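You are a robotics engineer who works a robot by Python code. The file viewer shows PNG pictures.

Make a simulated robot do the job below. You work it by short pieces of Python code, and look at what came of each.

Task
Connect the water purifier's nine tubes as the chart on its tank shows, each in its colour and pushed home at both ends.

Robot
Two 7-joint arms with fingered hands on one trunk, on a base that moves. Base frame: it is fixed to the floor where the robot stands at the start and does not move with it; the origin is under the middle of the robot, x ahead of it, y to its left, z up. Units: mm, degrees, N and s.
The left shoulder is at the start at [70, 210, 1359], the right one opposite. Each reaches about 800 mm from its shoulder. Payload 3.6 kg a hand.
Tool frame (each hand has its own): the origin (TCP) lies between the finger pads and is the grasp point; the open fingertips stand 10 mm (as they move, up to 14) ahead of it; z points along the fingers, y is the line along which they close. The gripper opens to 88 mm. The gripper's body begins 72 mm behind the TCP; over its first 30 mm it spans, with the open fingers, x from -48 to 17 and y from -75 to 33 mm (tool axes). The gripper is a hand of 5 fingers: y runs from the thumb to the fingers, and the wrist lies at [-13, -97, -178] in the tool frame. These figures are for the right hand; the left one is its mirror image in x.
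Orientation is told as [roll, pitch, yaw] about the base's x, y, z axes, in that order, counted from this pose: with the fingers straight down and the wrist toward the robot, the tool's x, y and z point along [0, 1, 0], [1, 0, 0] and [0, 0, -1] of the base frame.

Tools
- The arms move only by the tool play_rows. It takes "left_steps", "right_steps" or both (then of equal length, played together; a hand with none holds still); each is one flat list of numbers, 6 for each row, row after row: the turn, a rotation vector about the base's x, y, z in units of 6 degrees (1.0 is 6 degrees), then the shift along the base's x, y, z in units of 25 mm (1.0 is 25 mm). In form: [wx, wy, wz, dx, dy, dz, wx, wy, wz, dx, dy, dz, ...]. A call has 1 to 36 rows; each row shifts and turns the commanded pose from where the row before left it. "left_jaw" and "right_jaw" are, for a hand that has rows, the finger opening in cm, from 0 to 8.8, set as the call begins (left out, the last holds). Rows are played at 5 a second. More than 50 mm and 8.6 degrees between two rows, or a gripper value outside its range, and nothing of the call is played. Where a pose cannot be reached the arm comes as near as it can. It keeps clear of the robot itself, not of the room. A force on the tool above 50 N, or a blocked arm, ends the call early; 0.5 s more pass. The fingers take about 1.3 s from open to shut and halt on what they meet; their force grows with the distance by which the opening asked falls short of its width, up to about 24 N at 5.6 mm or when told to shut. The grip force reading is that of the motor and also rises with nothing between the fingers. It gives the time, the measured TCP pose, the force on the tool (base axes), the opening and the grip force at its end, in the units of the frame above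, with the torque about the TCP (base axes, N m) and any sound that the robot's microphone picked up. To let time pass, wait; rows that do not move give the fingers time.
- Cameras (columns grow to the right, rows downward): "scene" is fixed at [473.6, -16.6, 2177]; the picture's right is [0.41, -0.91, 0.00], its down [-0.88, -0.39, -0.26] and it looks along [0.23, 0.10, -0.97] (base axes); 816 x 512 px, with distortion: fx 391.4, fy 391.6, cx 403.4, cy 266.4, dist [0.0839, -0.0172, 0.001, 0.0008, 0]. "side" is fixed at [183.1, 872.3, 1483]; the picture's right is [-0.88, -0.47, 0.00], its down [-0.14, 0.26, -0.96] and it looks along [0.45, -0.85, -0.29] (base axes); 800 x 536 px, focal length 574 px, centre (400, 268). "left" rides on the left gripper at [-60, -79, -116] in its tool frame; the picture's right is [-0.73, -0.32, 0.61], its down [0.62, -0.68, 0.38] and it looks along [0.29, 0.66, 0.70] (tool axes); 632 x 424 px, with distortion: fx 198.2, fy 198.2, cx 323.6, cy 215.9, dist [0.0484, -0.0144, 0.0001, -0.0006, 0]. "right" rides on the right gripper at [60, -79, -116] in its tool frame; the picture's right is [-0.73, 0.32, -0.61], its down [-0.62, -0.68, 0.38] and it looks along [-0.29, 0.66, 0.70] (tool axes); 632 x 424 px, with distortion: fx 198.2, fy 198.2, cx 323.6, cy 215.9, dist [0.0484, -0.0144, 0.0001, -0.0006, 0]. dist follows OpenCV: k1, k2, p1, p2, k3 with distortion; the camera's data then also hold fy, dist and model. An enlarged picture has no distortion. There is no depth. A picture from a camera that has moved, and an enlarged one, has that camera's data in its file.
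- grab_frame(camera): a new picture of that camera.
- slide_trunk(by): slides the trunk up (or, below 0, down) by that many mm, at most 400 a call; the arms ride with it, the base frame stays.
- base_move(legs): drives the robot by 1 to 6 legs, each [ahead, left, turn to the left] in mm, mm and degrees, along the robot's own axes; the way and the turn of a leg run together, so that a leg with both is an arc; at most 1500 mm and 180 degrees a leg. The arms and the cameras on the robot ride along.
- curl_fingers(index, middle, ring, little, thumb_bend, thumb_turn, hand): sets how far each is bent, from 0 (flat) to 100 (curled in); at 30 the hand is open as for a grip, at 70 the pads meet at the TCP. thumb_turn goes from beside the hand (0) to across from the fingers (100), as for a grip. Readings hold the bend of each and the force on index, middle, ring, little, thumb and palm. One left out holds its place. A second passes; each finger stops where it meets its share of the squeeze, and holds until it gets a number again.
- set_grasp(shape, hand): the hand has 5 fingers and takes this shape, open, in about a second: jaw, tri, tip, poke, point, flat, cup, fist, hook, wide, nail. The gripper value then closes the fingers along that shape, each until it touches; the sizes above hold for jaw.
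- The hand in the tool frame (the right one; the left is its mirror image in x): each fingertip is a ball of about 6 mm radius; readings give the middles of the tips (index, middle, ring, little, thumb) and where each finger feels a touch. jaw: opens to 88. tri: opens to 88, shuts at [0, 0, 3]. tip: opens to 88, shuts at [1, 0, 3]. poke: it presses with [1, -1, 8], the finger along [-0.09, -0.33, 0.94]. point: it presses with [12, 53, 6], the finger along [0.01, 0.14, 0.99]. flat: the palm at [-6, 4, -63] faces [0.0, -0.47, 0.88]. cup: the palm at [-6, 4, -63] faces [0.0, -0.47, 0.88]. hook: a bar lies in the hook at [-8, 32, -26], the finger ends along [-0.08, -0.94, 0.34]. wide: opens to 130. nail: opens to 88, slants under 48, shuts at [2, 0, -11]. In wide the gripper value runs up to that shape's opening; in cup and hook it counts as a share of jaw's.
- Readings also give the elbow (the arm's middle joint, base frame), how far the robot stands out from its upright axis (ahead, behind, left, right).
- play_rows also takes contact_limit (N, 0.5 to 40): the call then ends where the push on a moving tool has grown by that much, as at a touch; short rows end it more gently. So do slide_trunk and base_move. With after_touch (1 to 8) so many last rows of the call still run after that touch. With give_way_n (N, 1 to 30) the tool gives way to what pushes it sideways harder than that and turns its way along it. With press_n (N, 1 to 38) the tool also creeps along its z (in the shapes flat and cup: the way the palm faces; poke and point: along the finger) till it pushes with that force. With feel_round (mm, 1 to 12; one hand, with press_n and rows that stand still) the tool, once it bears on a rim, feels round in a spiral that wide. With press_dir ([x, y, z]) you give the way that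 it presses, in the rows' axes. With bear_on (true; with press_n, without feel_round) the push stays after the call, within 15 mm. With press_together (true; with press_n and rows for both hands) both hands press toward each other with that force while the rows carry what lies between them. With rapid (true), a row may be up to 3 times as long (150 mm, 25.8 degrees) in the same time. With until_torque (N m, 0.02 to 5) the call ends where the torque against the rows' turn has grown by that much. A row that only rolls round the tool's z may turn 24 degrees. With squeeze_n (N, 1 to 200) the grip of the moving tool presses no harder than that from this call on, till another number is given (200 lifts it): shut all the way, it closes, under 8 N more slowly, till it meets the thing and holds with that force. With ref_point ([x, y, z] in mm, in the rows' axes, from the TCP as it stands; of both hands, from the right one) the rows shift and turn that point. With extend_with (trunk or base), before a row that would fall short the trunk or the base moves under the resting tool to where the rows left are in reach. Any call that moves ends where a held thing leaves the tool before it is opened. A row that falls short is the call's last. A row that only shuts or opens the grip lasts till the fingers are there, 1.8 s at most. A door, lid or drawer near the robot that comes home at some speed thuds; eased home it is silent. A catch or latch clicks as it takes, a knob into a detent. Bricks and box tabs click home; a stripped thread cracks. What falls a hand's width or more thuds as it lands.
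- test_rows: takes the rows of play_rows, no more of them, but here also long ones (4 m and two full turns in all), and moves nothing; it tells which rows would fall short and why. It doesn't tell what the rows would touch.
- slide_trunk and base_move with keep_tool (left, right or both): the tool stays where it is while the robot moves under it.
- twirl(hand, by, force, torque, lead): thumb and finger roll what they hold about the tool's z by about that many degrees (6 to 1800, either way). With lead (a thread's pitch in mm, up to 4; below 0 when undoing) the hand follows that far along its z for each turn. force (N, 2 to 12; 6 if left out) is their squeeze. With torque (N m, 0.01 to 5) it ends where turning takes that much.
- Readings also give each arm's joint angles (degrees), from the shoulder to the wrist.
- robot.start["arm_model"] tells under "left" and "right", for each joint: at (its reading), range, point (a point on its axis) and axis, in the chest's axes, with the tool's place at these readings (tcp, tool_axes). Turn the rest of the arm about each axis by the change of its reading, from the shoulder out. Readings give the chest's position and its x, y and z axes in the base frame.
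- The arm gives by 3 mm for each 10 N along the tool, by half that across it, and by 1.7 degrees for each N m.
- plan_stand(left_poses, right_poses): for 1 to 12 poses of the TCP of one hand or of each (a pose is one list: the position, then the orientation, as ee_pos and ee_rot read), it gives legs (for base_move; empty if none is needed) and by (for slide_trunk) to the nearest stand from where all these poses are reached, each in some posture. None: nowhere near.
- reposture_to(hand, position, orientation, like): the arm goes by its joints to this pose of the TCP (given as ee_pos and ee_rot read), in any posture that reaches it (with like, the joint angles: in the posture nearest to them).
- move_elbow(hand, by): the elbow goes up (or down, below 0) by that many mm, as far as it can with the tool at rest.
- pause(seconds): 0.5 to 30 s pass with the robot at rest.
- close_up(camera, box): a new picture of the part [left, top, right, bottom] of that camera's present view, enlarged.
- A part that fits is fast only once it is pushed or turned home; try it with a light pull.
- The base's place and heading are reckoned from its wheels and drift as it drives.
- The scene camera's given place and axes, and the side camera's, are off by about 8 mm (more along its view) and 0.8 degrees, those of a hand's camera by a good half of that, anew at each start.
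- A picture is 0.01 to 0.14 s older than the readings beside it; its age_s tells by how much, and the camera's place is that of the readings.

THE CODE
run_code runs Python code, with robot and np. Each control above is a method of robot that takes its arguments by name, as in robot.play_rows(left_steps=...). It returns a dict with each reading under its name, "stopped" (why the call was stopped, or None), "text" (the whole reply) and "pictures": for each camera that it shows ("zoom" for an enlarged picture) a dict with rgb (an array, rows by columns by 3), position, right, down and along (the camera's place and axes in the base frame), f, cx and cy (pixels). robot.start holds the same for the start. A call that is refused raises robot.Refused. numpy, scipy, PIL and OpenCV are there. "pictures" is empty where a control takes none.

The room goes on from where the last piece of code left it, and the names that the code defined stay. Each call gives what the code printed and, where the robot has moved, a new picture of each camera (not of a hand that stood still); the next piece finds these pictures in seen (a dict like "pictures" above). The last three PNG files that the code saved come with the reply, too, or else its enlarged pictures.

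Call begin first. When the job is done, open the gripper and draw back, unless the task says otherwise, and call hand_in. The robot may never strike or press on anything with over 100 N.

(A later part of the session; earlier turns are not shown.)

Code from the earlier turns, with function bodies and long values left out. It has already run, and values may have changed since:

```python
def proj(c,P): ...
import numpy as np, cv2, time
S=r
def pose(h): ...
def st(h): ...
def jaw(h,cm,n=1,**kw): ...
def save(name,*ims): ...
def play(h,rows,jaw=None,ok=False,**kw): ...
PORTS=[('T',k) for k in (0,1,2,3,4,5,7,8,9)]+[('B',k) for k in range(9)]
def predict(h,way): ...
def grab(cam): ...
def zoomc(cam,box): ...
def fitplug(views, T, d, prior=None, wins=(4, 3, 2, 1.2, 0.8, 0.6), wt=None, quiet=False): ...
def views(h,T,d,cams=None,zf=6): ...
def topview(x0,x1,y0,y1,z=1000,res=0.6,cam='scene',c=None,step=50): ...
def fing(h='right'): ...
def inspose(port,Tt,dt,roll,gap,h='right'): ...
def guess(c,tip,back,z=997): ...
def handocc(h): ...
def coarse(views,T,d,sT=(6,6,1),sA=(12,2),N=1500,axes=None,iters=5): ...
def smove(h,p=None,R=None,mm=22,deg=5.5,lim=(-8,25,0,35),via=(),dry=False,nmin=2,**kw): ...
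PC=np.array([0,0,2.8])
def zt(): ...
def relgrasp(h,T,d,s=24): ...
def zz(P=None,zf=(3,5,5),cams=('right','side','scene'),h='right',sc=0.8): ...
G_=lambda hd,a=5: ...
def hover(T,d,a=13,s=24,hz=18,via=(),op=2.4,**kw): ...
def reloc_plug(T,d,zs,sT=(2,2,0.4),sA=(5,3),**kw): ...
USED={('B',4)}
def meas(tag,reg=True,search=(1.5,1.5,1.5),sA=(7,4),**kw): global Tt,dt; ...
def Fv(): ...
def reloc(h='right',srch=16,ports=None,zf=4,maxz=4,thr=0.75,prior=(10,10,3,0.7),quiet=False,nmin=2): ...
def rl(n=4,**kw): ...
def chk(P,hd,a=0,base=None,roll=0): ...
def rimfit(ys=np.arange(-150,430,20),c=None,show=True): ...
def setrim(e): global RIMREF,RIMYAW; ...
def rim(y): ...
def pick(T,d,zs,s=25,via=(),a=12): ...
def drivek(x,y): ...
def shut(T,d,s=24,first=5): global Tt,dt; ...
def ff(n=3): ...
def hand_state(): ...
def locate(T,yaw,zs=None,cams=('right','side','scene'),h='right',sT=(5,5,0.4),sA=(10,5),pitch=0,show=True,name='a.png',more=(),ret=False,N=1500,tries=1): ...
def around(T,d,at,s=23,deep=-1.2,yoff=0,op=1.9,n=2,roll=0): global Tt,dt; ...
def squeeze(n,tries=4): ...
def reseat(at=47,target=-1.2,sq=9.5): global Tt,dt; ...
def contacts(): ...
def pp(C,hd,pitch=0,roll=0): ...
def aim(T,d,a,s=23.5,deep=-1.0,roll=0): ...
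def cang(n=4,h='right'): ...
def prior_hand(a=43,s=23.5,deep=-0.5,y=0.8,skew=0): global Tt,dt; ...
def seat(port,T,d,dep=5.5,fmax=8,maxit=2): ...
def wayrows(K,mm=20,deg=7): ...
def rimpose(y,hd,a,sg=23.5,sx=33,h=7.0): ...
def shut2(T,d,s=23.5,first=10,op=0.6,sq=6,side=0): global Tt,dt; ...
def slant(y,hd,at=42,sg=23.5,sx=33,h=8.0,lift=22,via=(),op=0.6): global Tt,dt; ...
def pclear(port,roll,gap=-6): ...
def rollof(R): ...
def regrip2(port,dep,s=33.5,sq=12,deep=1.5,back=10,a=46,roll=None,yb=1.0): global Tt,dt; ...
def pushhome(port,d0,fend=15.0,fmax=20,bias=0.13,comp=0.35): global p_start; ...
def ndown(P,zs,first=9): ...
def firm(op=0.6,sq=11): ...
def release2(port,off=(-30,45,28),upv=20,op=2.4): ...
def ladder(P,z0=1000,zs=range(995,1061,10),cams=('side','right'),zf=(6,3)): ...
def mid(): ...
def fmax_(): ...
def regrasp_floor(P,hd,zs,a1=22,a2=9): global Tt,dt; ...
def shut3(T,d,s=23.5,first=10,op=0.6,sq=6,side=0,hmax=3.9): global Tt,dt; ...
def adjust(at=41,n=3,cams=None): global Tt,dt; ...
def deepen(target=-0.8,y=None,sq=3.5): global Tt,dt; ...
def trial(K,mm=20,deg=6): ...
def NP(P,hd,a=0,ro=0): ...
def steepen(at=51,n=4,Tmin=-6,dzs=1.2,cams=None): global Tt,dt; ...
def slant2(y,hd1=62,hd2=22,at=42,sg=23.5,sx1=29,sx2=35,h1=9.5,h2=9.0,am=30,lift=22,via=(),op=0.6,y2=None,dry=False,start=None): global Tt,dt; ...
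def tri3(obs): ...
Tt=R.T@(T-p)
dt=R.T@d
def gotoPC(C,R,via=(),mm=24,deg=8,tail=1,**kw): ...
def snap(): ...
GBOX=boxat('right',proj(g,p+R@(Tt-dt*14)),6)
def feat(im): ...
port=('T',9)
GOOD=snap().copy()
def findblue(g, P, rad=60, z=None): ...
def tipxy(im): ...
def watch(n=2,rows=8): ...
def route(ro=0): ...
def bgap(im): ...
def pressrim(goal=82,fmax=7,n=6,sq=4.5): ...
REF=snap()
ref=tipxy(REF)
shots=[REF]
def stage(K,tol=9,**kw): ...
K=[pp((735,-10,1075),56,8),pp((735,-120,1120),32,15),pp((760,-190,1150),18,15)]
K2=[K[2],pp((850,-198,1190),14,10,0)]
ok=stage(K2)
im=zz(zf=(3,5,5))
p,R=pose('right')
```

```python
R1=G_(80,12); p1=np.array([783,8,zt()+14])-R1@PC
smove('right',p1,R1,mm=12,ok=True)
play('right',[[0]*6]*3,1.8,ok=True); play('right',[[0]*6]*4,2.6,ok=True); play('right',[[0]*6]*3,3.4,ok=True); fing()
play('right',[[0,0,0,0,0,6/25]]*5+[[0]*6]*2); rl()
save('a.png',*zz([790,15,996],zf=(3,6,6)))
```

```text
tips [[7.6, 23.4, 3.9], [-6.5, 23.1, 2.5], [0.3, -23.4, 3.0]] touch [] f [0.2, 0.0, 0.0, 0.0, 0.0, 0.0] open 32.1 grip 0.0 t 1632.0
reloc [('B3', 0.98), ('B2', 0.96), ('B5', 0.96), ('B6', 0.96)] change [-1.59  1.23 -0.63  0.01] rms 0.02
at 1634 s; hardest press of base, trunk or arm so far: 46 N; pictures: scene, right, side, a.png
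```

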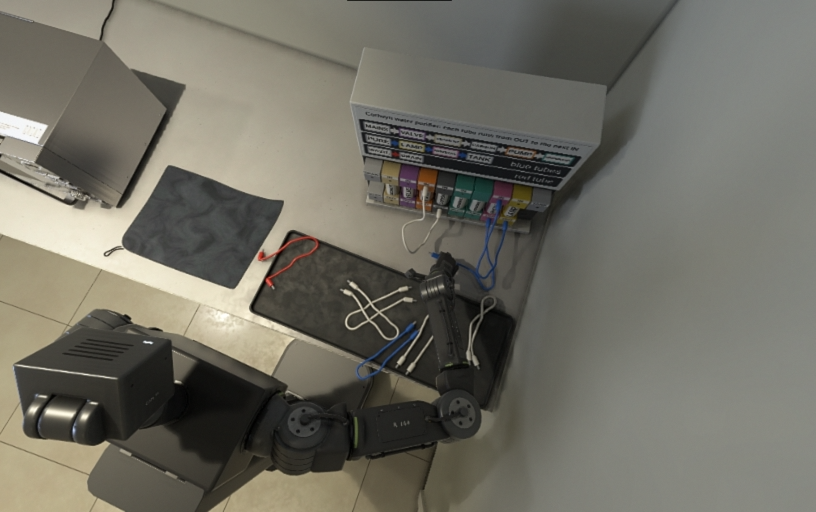

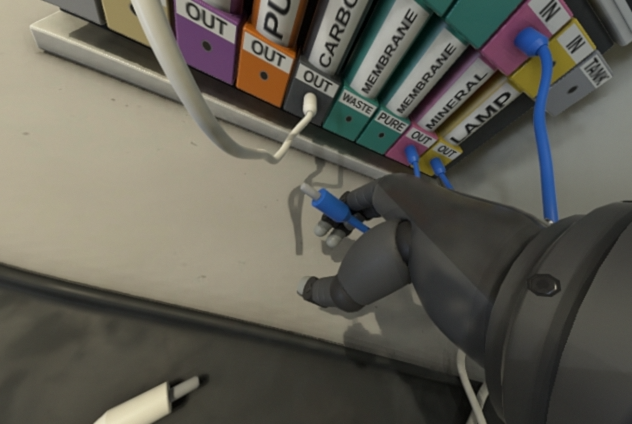

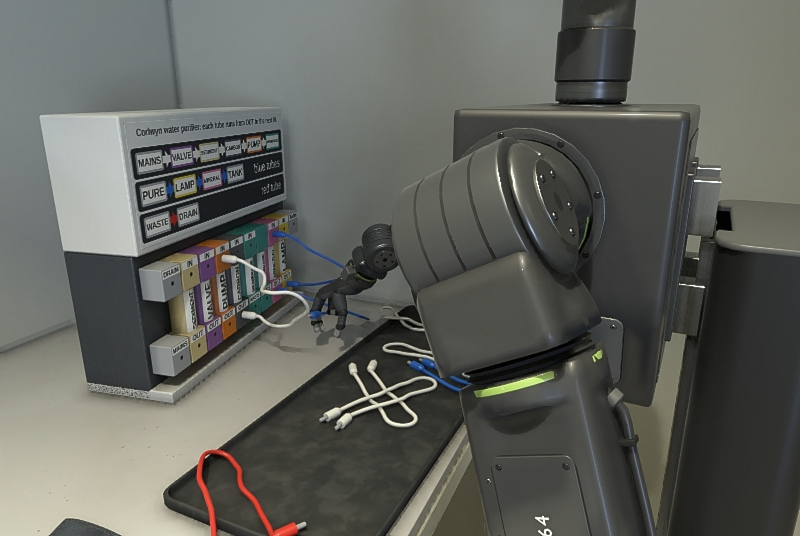

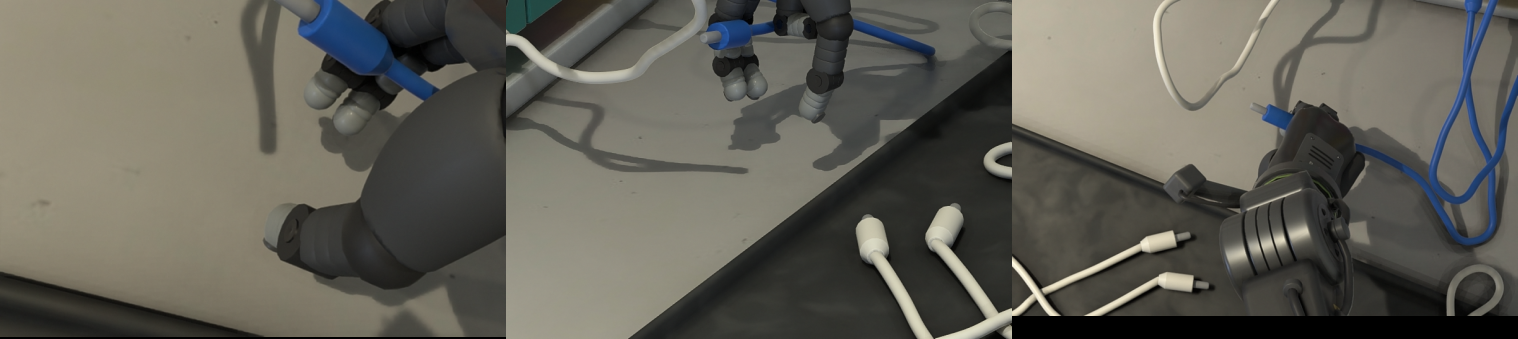

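```python
p,R=pose('right'); smove('right',p+[6,0,-26],R,mm=10,ok=True)
play('right',[[0]*6]*4,5.5,ok=True); fing(); im=zz([800,15,1010],zf=(2.5,5,5))
save('a.png',*im)
```

```text
tips [[7.2, 33.0, 3.8], [-6.6, 33.1, 3.9], [-0.5, -34.6, 2.5]] touch [] f [0.0, 0.1, 0.0, 0.0, 0.0, 0.0] open 55.6 grip 0.1 t 1636.3
at 1636 s; hardest press of base, trunk or arm so far: 46 N; pictures: scene, right, side, a.png
```

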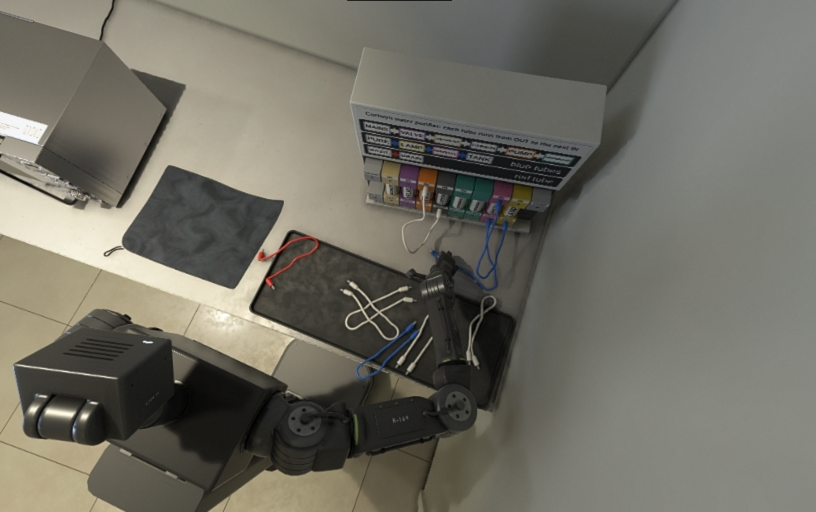

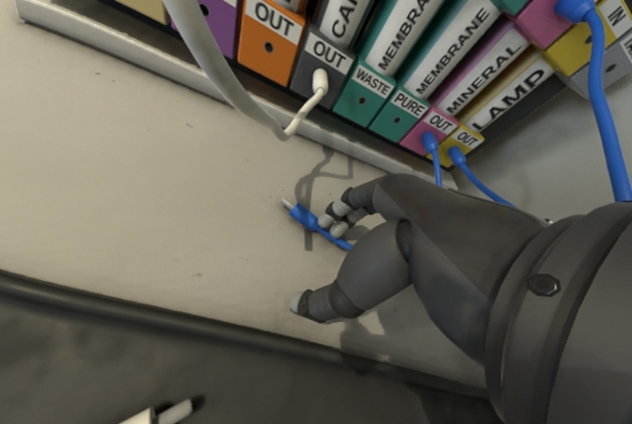

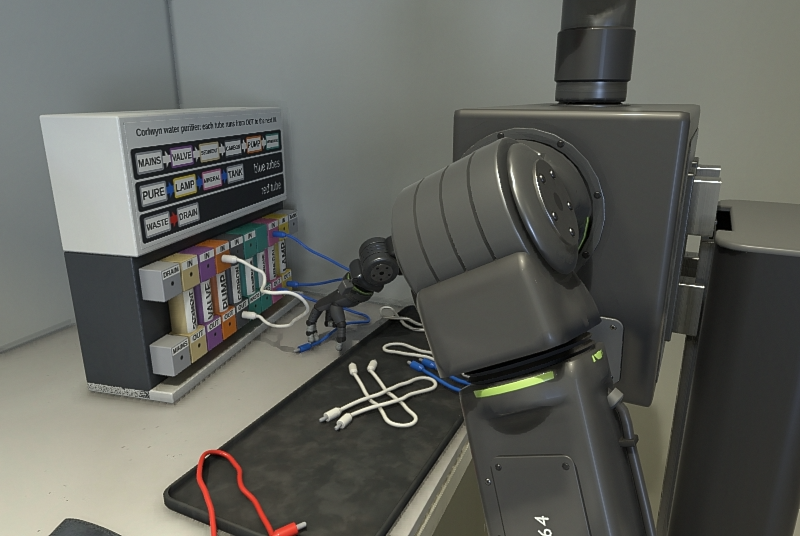

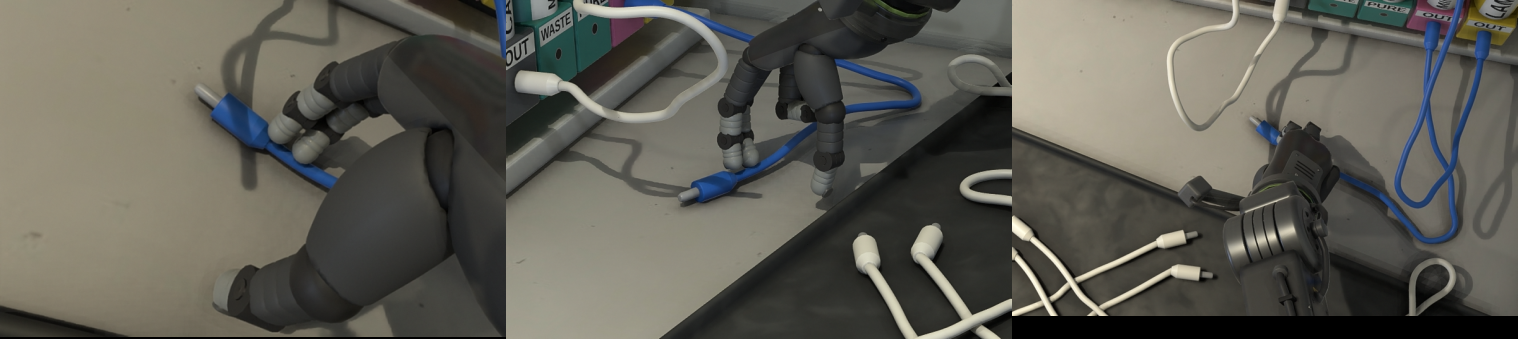

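```python
def gm(im):
    g_=cv2.GaussianBlur(cv2.cvtColor(im,cv2.COLOR_RGB2GRAY).astype(np.float32),(0,0),1.5); g_=np.log(g_+15)
    return g_-cv2.GaussianBlur(g_,(0,0),10)
TPL={'I':((372,40,470,135),(393,132)),'T':((345,268,470,345),(365,295))}
def fingerpix(im):
    out={}; A=gm(im); B=gm(GOOD)
    for k,((x0,y0,x1,y1),c) in TPL.items():
        X0,Y0=max(0,x0-50),max(0,y0-40); r=cv2.matchTemplate(A[Y0:y1+45,X0:x1+50],B[y0:y1,x0:x1],cv2.TM_CCOEFF_NORMED); j,i=np.unravel_index(r.argmax(),r.shape)
        out[k]=np.array([c[0]+X0+i-x0,c[1]+Y0+j-y0,r.max()])
    return out
def gauge(c=None,quiet=False):
    c=zoomc('right',GBOX) if c is None else c; p,R=pose('right'); v=views('right',p+R@Tt,R@dt,('right',)); T0,d0=p+R@Tt,R@dt
    T,d=coarse(v,T0,d0,(1.2,1.2,1.0),(5,5),axes=R.T[[0,2,1]]); T,d=fitplug(v,T,d,lambda T_,d_: np.r_[((T_-d_*25)-(T0-d0*25))/1.5,(d_-d0)/0.1],wins=(1.5,0.8,0.6))
    return T,d,v,c
for nm,im in (('GOOD',GOOD),('D',REF)): print(nm,fingerpix(im),tipxy(im))
play('right',[[0,0,0,0,0,6/25]]*5+[[0]*6]*2); rl()
g=grab('right'); save('a.png',g['rgb'],topview(700,1000,-260,160,z=996,res=0.6))
```

```text
GOOD {'I': array([393., 132.,   1.]), 'T': array([365., 295.,   1.])} [296. 171. 170.]
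D {'I': array([399.  , 120.  ,   0.89]), 'T': array([375.  , 271.  ,   0.94])} [308. 137. 148.]
reloc [('B3', 0.98), ('B2', 0.96), ('B5', 0.95)] change [ 0.16 -0.64  0.    0.03] rms 0.03
at 1638 s; hardest press of base, trunk or arm so far: 46 N; pictures: scene, right, side, a.png
```

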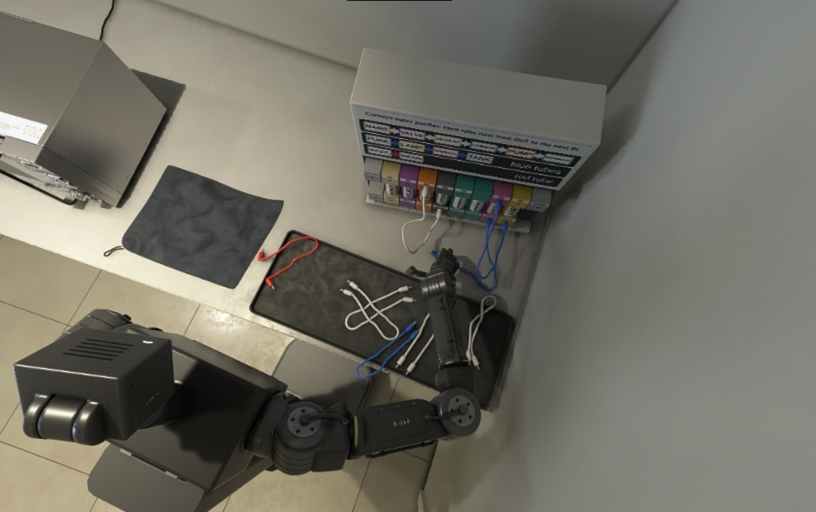

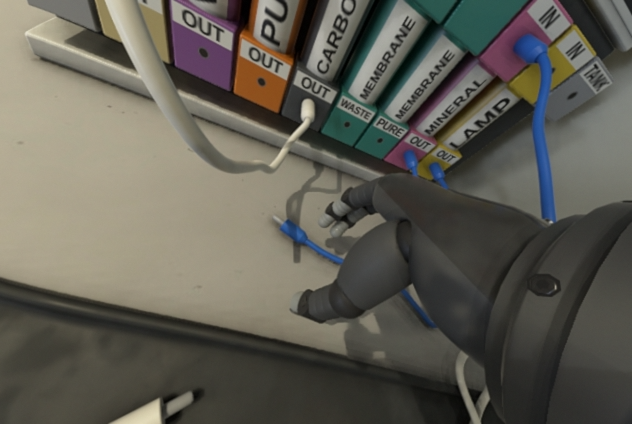

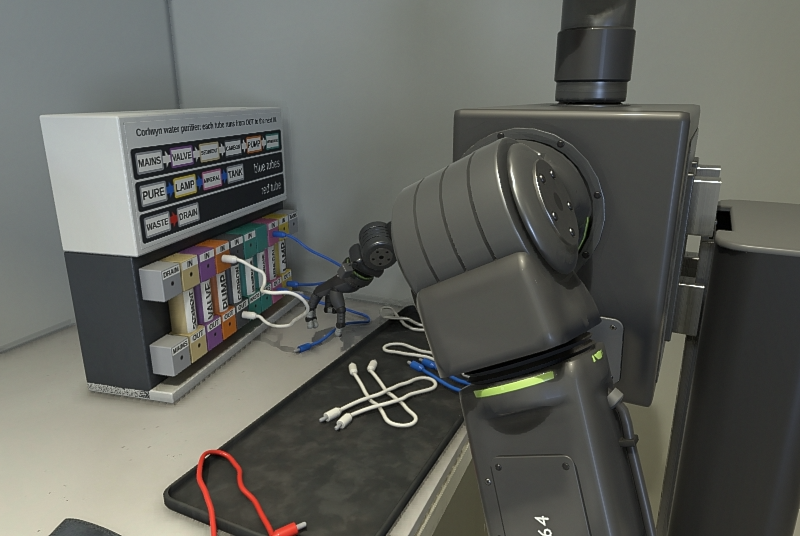

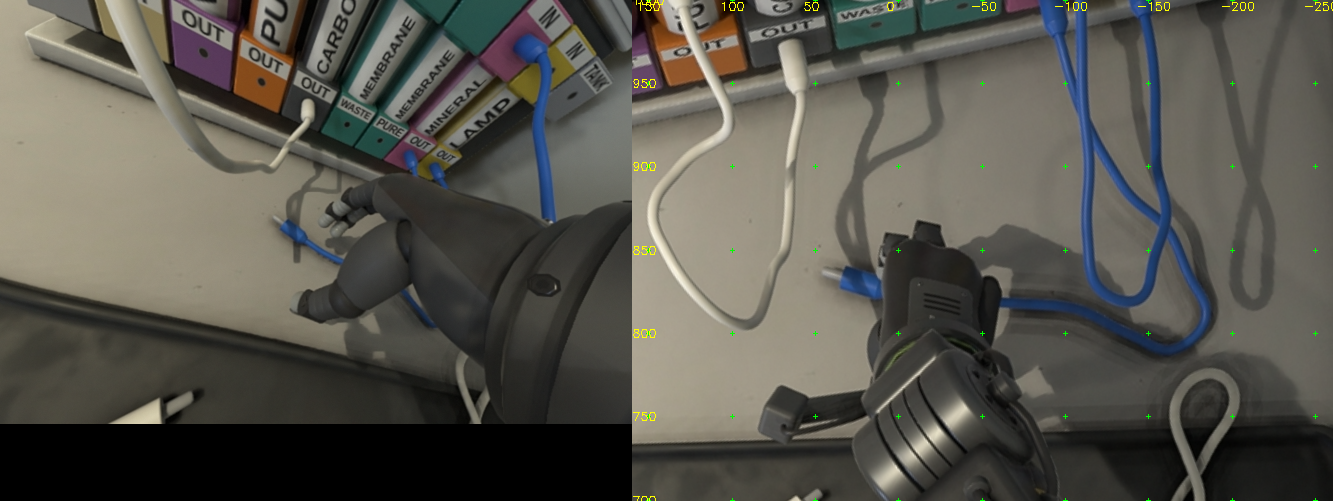

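```python
def gauge(fit=True):
    c=zoomc('right',GBOX); im=c['rgb']; f=fingerpix(im); p,R=pose('right')
    if fit:
        v=[(c,handocc('right'))]; T0,d0=p+R@Tt,R@dt
        import io,contextlib
        with contextlib.redirect_stdout(io.StringIO()):
            T,d=coarse(v,T0,d0,(1.3,1.3,1.0),(6,6),axes=R.T[[0,2,1]]); T,d=fitplug(v,T,d,lambda T_,d_: np.r_[((T_-d_*25)-(T0-d0*25))/2,(d_-d0)/0.15],wins=(1.5,0.8,0.6))
        a,b=proj(c,[T-d*13,T-d*35]); row=lambda x: a[1]+(b[1]-a[1])*(x-a[0])/(b[0]-a[0])-55
        im=im.copy(); cv2.line(im,(int(a[0]),int(row(a[0]))),(int(b[0]),int(row(b[0]))),(0,255,0),1)
    else:
        t=tipxy(im); row=lambda x: t[1]+(t[2]-t[1])*(x-t[0]-30)/115
    dI=row(f['I'][0])-f['I'][1]; dT=f['T'][1]-row(f['T'][0]); sl=row(450)-row(335)
    print('  gauge t%.1f dI %.1f dT %.1f slope %.0f row %.0f (%.2f %.2f)'%(S['time'],dI,dT,sl,row(393),f['I'][2],f['T'][2]),ff(),'Fz %.1f'%S['right_wrist_force'][2])
    return dI,dT,im
t,yw=guess(g,(273,216),(306,242),zt()+7)
T,d=locate(t,yw,zt(),sT=(4,4,0.4),sA=(8,2),N=6000,name='b.png')
jaw('right',2.0,3)
hover(T,d,a=11,s=23.5,hz=17,op=2.0); rl(); T,d=reloc_plug(T,d,zt(),name='b.png'); print(relgrasp('right',T,d,23.5))
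shut3(T,d,first=11,hmax=4.6)
h=1016.2-rim(5)[2]; print(h)
slant(5,63,h=h,sx=31,at=46)
p,R=pose('right'); print('PC',p+R@PC,Fv(),S['right_finger forces']); a=gauge(False); b=gauge(); save('a.png',GOOD,b[2])
```

```text
fit T [837.83  45.72 996.3 ] d [ 0.3   0.95 -0.  ] yaw 72.4 pitch -0.1 ['right 75/76/77', 'side 71/74/77', 'scene 55/65/75']
reloc [('B3', 0.98), ('B2', 0.93), ('B5', 0.94), ('B6', 0.95)] change [ 1.   -1.71 -1.71 -0.1 ] rms 0.04
fit T [838.14  44.14 994.91] d [0.3  0.95 0.01] yaw 72.8 pitch 0.6 ['right 40/45/77', 'side 65/67/77', 'scene 6/7/75']
[-5.09  0.68 18.82]
  >> stopped in row 7 (right hand): the force on the tool changed by as much as was asked; the commanded pose now lies on the row's line, as far along as the tool got
  >> stopped in row 4 (right hand): the force on the tool changed by as much as was asked; the commanded pose now lies on the row's line, as far along as the tool got
  rel at touch [-2.16 -1.38  3.11] PCz-Cz 3.5
  tips [[6.8, 10.9, 3.3], [-6.7, 11.1, 3.3], [-0.3, -11.9, 2.1]] touch [[6.4, 6.2, 4.1], [-8.4, 8.2, 7.3], [0.2, -7.8, 2.6]] f [2.6, 5.3, 0.0, 0.1, 4.4, 0.0] open 13.4 grip 6.4 t 1647.0
10.52471535127711
  at rim I 2.2 M 4.0 T 5.9 o 9.6 t 1649.2 [-1.19  0.67 -0.46]
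  turned I 1.6 M 2.3 T 4.3 o 8.9 [0.8, 0.3, 2.8] [-0.9  -0.68 -1.85]
  contact angles I 17 M -25 T -4 I 1.8 M 2.1 T 4.5 o 8.9 y [  9.3  10.2 -12. ]
PC [ 735.3    11.   1014.05] [-0.13  0.25  1.71] [1.8, 2.1, 0.0, 0.0, 4.5, 0.0]
  gauge t1651.5 dI 38.2 dT 128.9 slope 16 row 160 (0.94 0.95) I 1.8 M 2.1 T 4.5 o 8.9 Fz 2.2
  gauge t1651.5 dI 37.0 dT 130.9 slope 18 row 158 (0.94 0.95) I 1.8 M 2.1 T 4.5 o 8.9 Fz 2.2
at 1652 s; hardest press of base, trunk or arm so far: 46 N; pictures: scene, right, side, b.png, a.png
```

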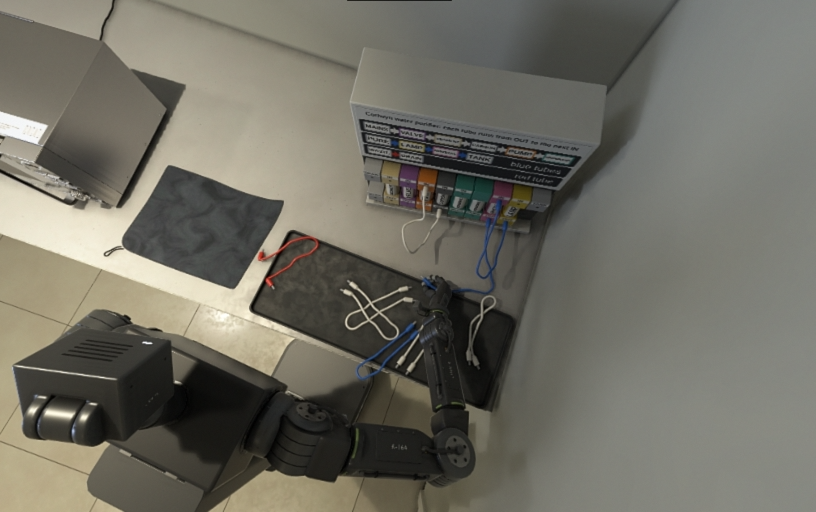

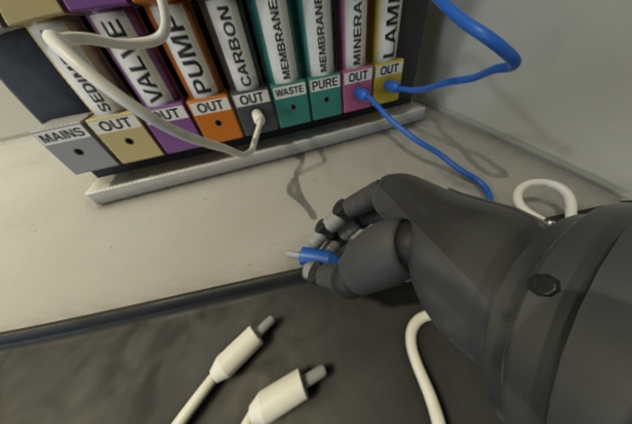

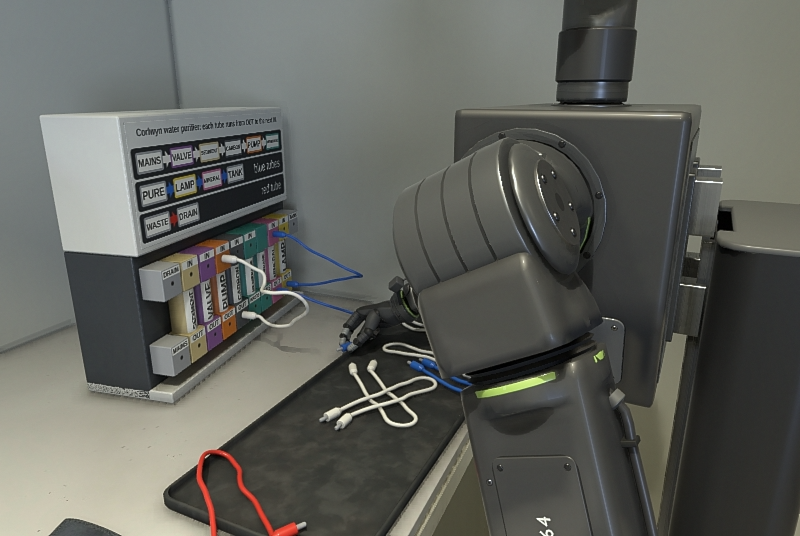

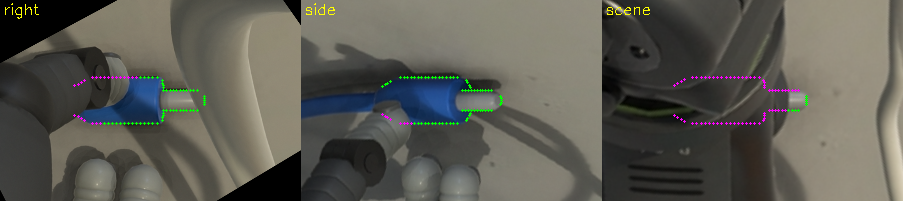

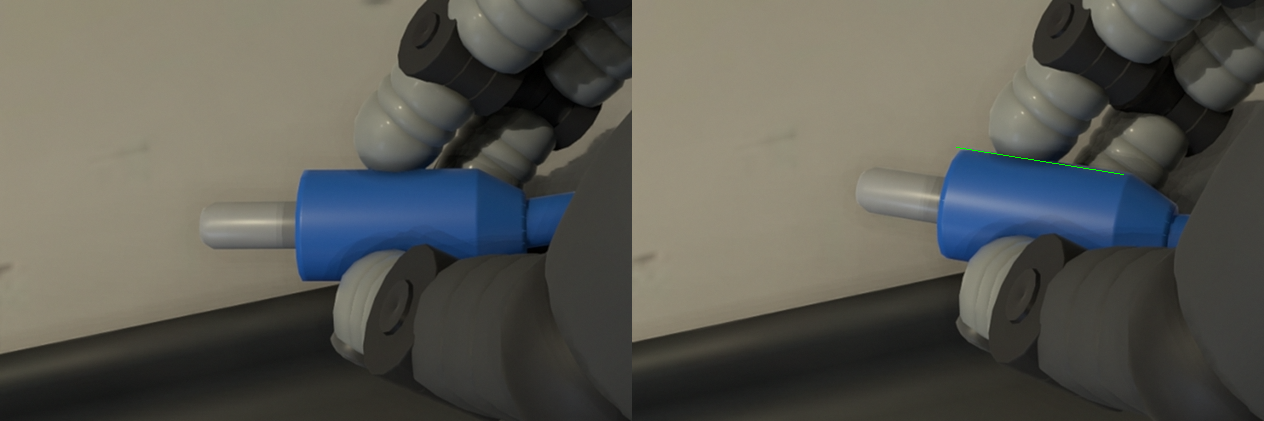

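```python
play('right',[[0]*6]*4,0.0,squeeze_n=11); gauge(False)
play('right',[[0,0,0,0,0,2/25]]*2+[[0,0,0,0,0,3/25]]*2+[[0]*6]); a=gauge(False)
for k in range(3):
    play('right',[[0]*6]*6); b=gauge(False)
save('a.png',GOOD,a[2],b[2])
```

```text
gauge t1653.5 dI 28.4 dT 121.6 slope 15 row 158 (0.92 0.96) I 5.7 M 4.7 T 10.1 o 6.6 Fz 3.0
  gauge t1654.8 dI 32.3 dT 120.7 slope 14 row 161 (0.92 0.96) I 3.6 M 4.5 T 8.5 o 6.2 Fz -0.4
  gauge t1656.0 dI 32.3 dT 120.7 slope 14 row 161 (0.92 0.96) I 3.5 M 4.6 T 8.5 o 6.2 Fz -0.6
  gauge t1657.3 dI 32.3 dT 120.7 slope 14 row 161 (0.92 0.96) I 3.5 M 4.6 T 8.5 o 6.2 Fz 0.1
  gauge t1658.6 dI 32.3 dT 120.7 slope 14 row 161 (0.92 0.96) I 3.6 M 4.6 T 8.4 o 6.2 Fz 0.1
at 1659 s; hardest press of base, trunk or arm so far: 46 N; pictures: scene, right, side, a.png
```

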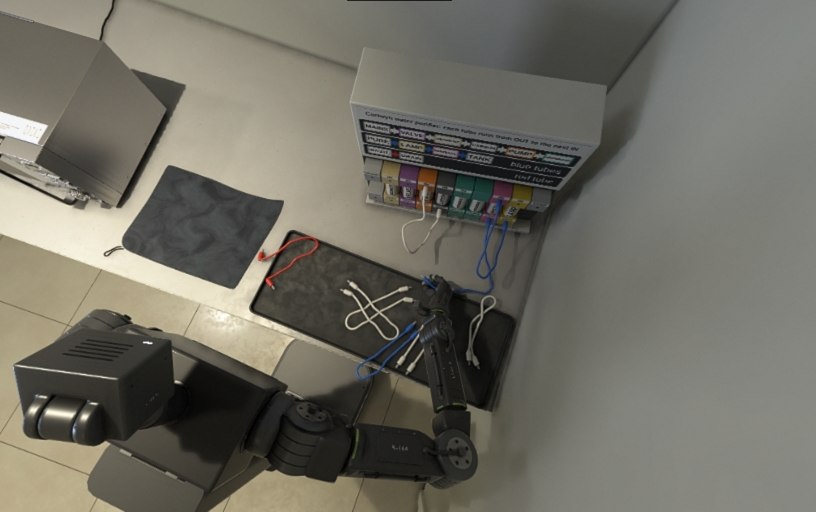

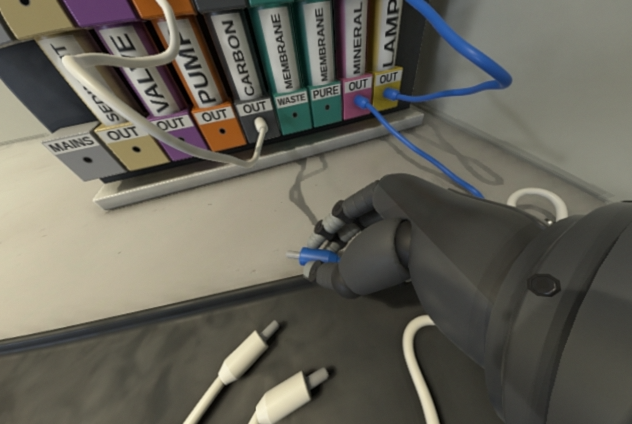

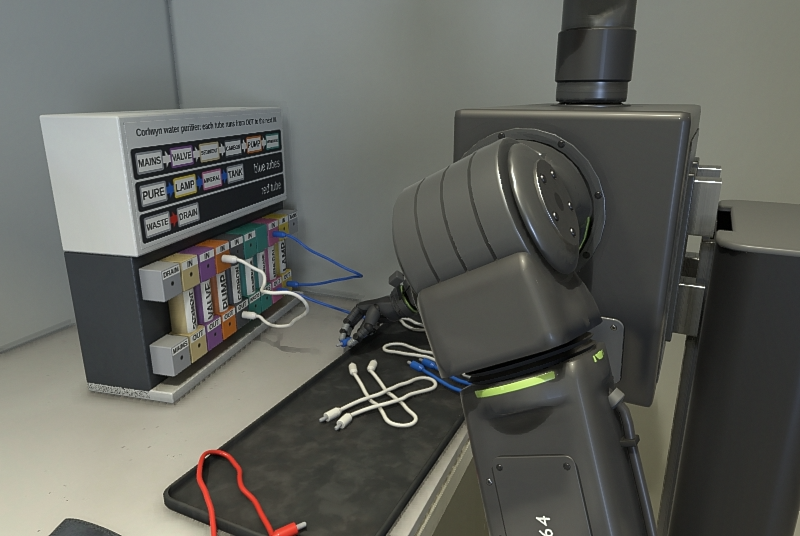

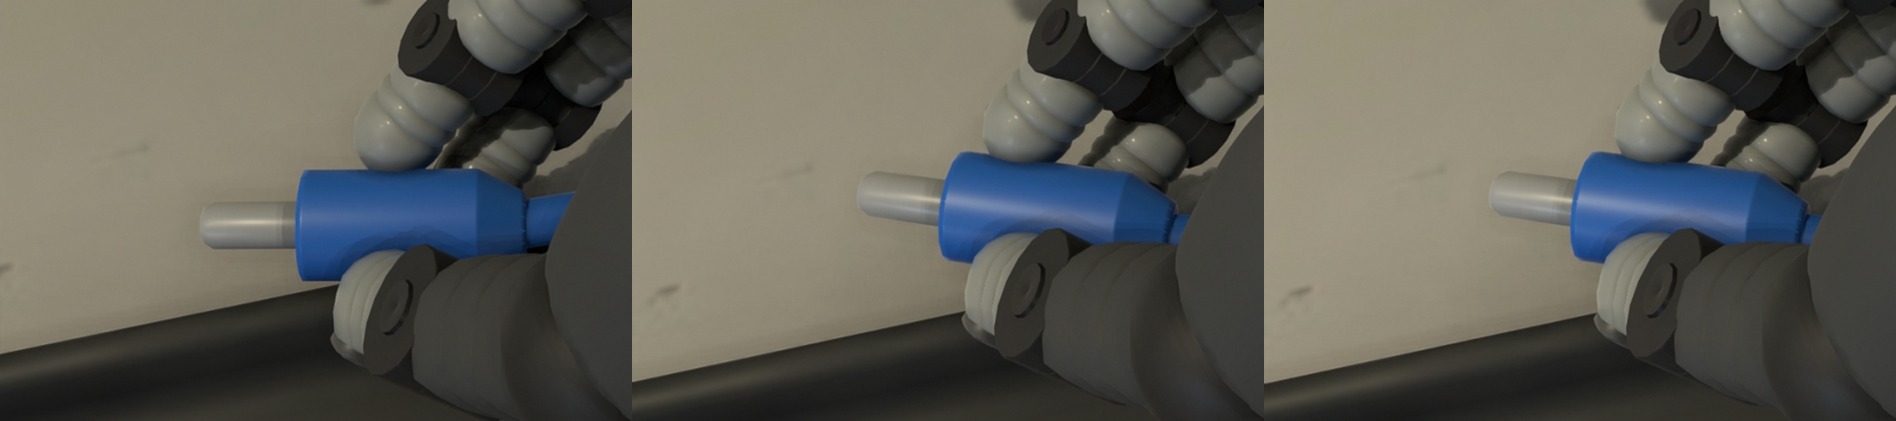

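```python
im=meas('air',search=(1.2,1.2,1.2),sA=(6,6)); save('a.png',im)
def route(ro=0): return [pp((755,-15,1080),58,20),pp((770,-100,1150),38,42),pp((800,-180,1180),20,45),pp((870,-198,1195),15,28,ro),pp((925,-197,1193),13,10,ro),inspose(port,Tt,dt,ro,20)]
K=route(); print(trial([pose('right')]+K)); print(predict('right',K))
for i in range(len(K)): r=predict('right',K[:i+1]); print(predict('right',[K[i]])[0],r[1],r[2])
```

```text
reloc [('B5', 0.96), ('B6', 0.97)] change [-1.12  2.1   1.43  0.  ] rms 0.02
air t 1658.6 grip 7.7 [3.6, 4.6, 0.0, 0.0, 8.4, 0.0]
fit T [ 744.46   35.03 1023.57] d [ 0.38  0.93 -0.01] yaw 67.8 pitch -0.7 ['right 41/41/73', 'side 49/57/77', 'scene 43/44/75']
  in hand: tip [17.11 -2.43 22.33] a 46.6 skew -4.7 s 26.1 y -0.3 deep -1.0
(25, 'every row is in reach')
(array([65.47, 85.71, 33.68, 29.38]), np.float64(25.804582302092292), array([ 55.81,  36.9 , -29.11,  53.53,   9.03, -55.2 , 104.11]), array([ 514.21,  -78.97, 1272.29]))
[ 65.47  85.71 189.06  81.88] 38.87989873210768 [ -2.62  62.03 -21.97 100.85   1.6   -6.2  133.12]
[110.67 105.37 197.22 108.3 ] 35.88118141442445 [-11.58  41.74   6.76 100.07  -2.39  -4.93 136.12]
[136.93 112.19 187.22  44.71] 35.88118141442445 [ -0.87  31.64  14.66  94.93  -8.63 -15.25 132.56]
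[172.58 172.59 122.14  29.38] 35.88118141442445 [ 18.2   43.33  -3.4   85.99  -1.49 -36.9  127.21]
[188.76 215.71  66.13  30.07] 29.83231633106373 [ 42.05  43.49 -22.54  69.93   7.98 -51.17 113.8 ]
[187.88 232.32  33.68  33.69] 25.804582302092292 [ 55.81  36.9  -29.11  53.53   9.03 -55.2  104.11]
at 1659 s; hardest press of base, trunk or arm so far: 46 N; pictures: scene, side, a.png
```

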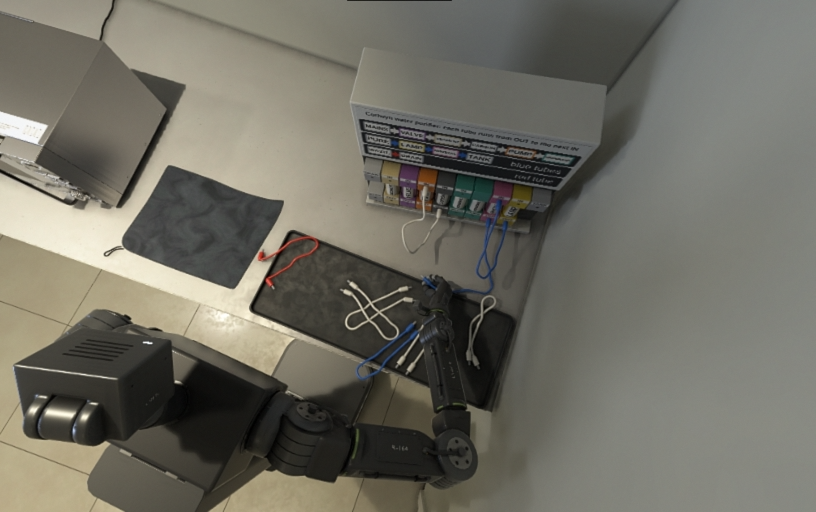

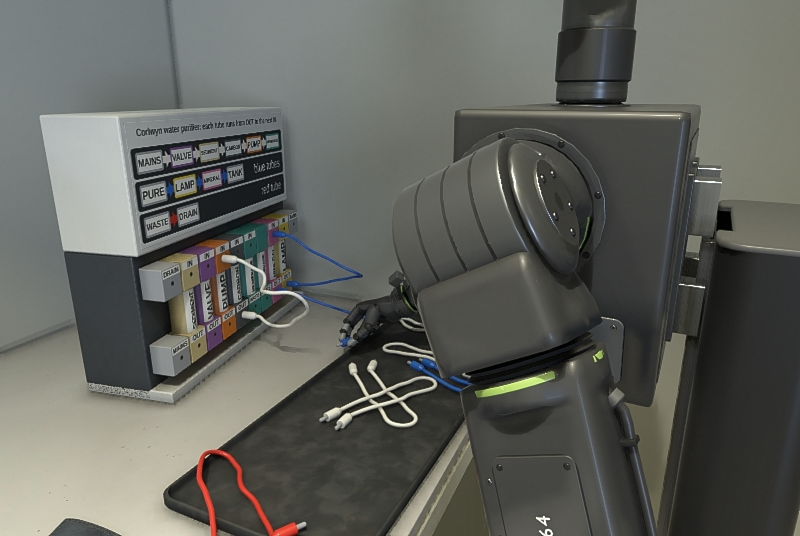

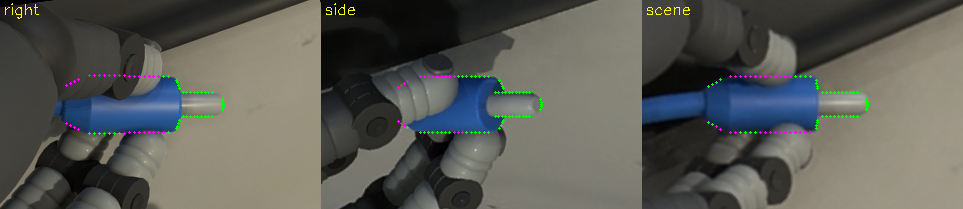

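```python
def route(ro=0): return [pp((755,-15,1080),50,18),pp((770,-100,1150),28,38),pp((805,-175,1185),15,42),pp((870,-190,1198),12,28,ro),pp((925,-195,1193),13,10,ro),inspose(port,Tt,dt,ro,20)]
def stage(K,tol=7,fit=False,**kw):
    global shots,g0
    for k in K:
        smove('right',*k,mm=18,**kw); r=gauge(fit); shots.append(r[2])
        if not (abs(r[0]-g0[0])<tol and abs(r[1]-g0[1])<tol): print('drift!'); return False
    return True
g0=gauge(False); shots=[g0[2]]; K=route(); p,R=pose('right')
smove('right',p+[2,0,12],R); ok=stage(K[:3]); st('right'); save('a.png',*shots[-3:]); save('b.png',*zz([800,-130,1100],zf=(1.2,2.5,3)))
```

```text
gauge t1658.6 dI 32.3 dT 120.7 slope 14 row 161 (0.92 0.96) I 3.6 M 4.6 T 8.4 o 6.2 Fz 0.1
  gauge t1661.5 dI 31.3 dT 120.0 slope 13 row 163 (0.86 0.88) I 4.1 M 4.9 T 8.0 o 6.3 Fz -0.1
  gauge t1664.0 dI 89.2 dT 67.7 slope 55 row 223 (0.67 0.86) I 4.4 M 5.9 T 8.5 o 5.2 Fz 1.0
drift!
right t 1664.0 p [767.2, -102.8, 1149.6] rot [84.5, 2.8, -65.9] F [0.0, -0.2, 1.0] M [-0.01, -0.04, 0.0] open 5.2 grip 8.2 
   q [-11.4, 38.5, 5.8, 106.6, -19.3, -21.2, 147.3] elbow [271.7, -94.8, 1155.9]
at 1666 s; hardest press of base, trunk or arm so far: 46 N; pictures: scene, right, side, a.png, b.png
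```

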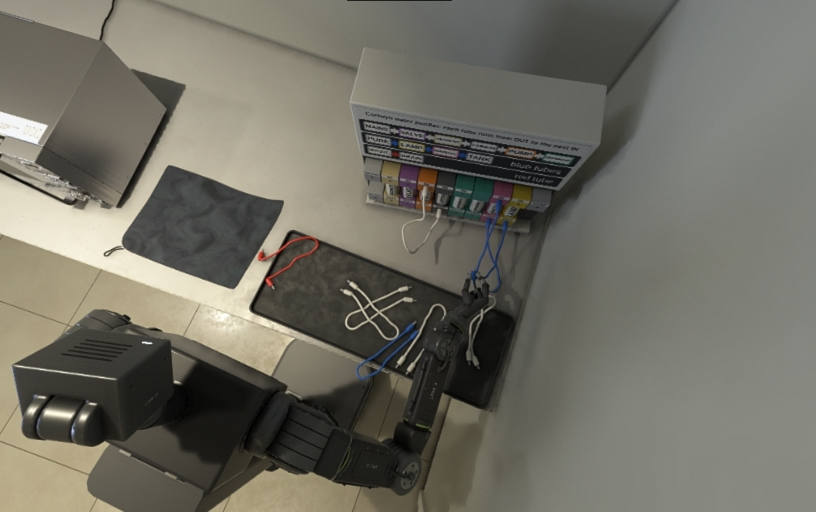

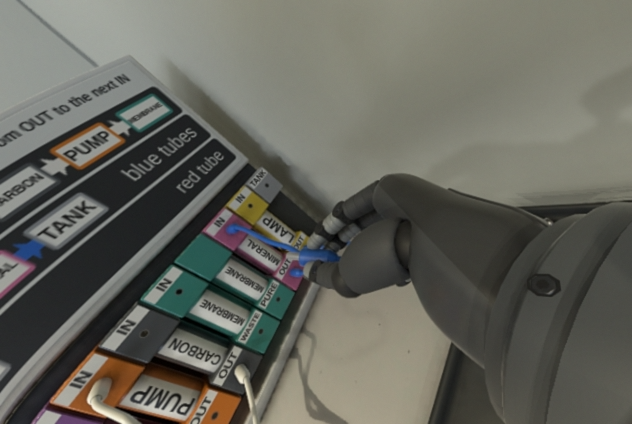

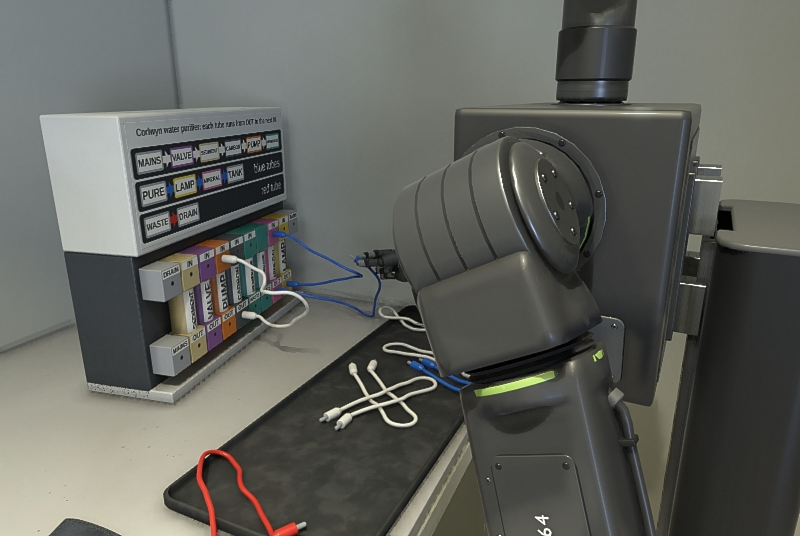

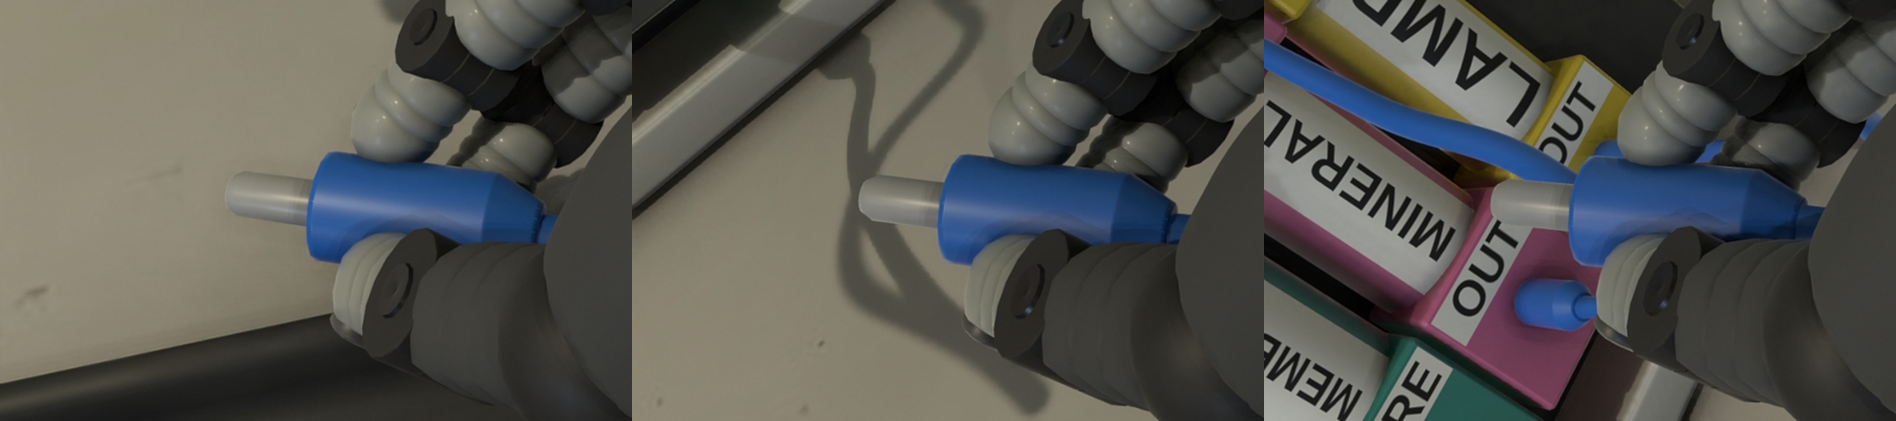

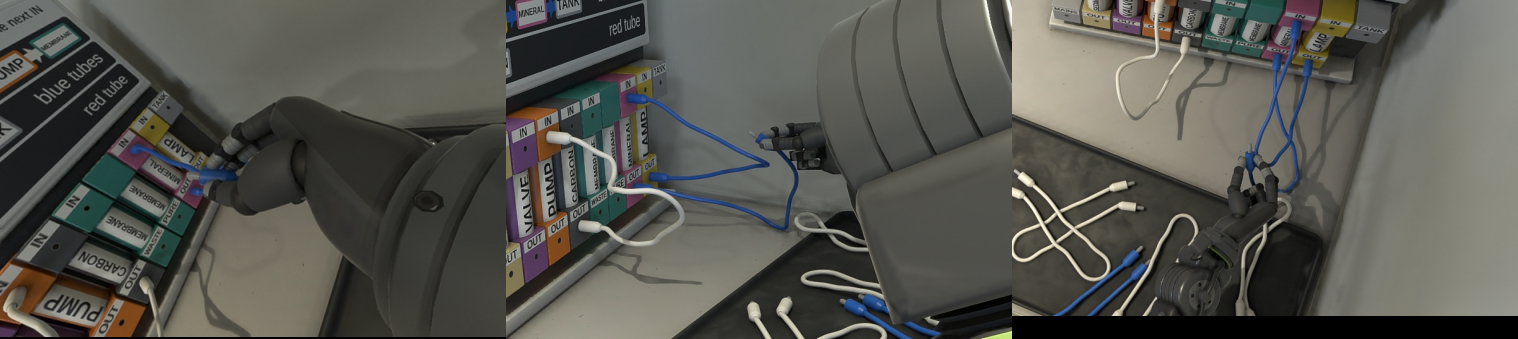

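```python
g0=gauge(True); shots=[g0[2]]
ok=stage([K[2]],fit=True); im1=zz([830,-160,1120],zf=(1.2,2.5,3))
if ok: ok=stage([K[3]],fit=True)
st('right'); save('a.png',*shots[-3:]); save('b.png',np.vstack([np.hstack([i[:316] for i in im1]),np.hstack([i[:316] for i in zz([850,-160,1130],zf=(1.2,2.5,3))])]))
```

```text
gauge t1664.0 dI 26.1 dT 121.1 slope 8 row 160 (0.67 0.86) I 4.4 M 5.9 T 8.5 o 5.2 Fz 1.0
  gauge t1672.8 dI 26.5 dT 121.2 slope 11 row 160 (0.88 0.92) I 4.8 M 5.0 T 8.7 o 5.2 Fz -0.6
  gauge t1676.5 dI 24.7 dT 118.7 slope 16 row 161 (0.87 0.92) I 5.0 M 5.1 T 8.3 o 4.1 Fz -0.3
right t 1676.5 p [865.9, -189.7, 1198.8] rot [74.5, 2.1, -82.2] F [-0.5, 0.6, -0.3] M [0.02, -0.01, 0.02] open 4.1 grip 7.9 
   q [18.5, 43.7, -6.3, 88.5, -7.1, -42.0, 134.3] elbow [388.1, -114.0, 1189.7]
at 1679 s; hardest press of base, trunk or arm so far: 46 N; pictures: scene, right, side, a.png, b.png
```

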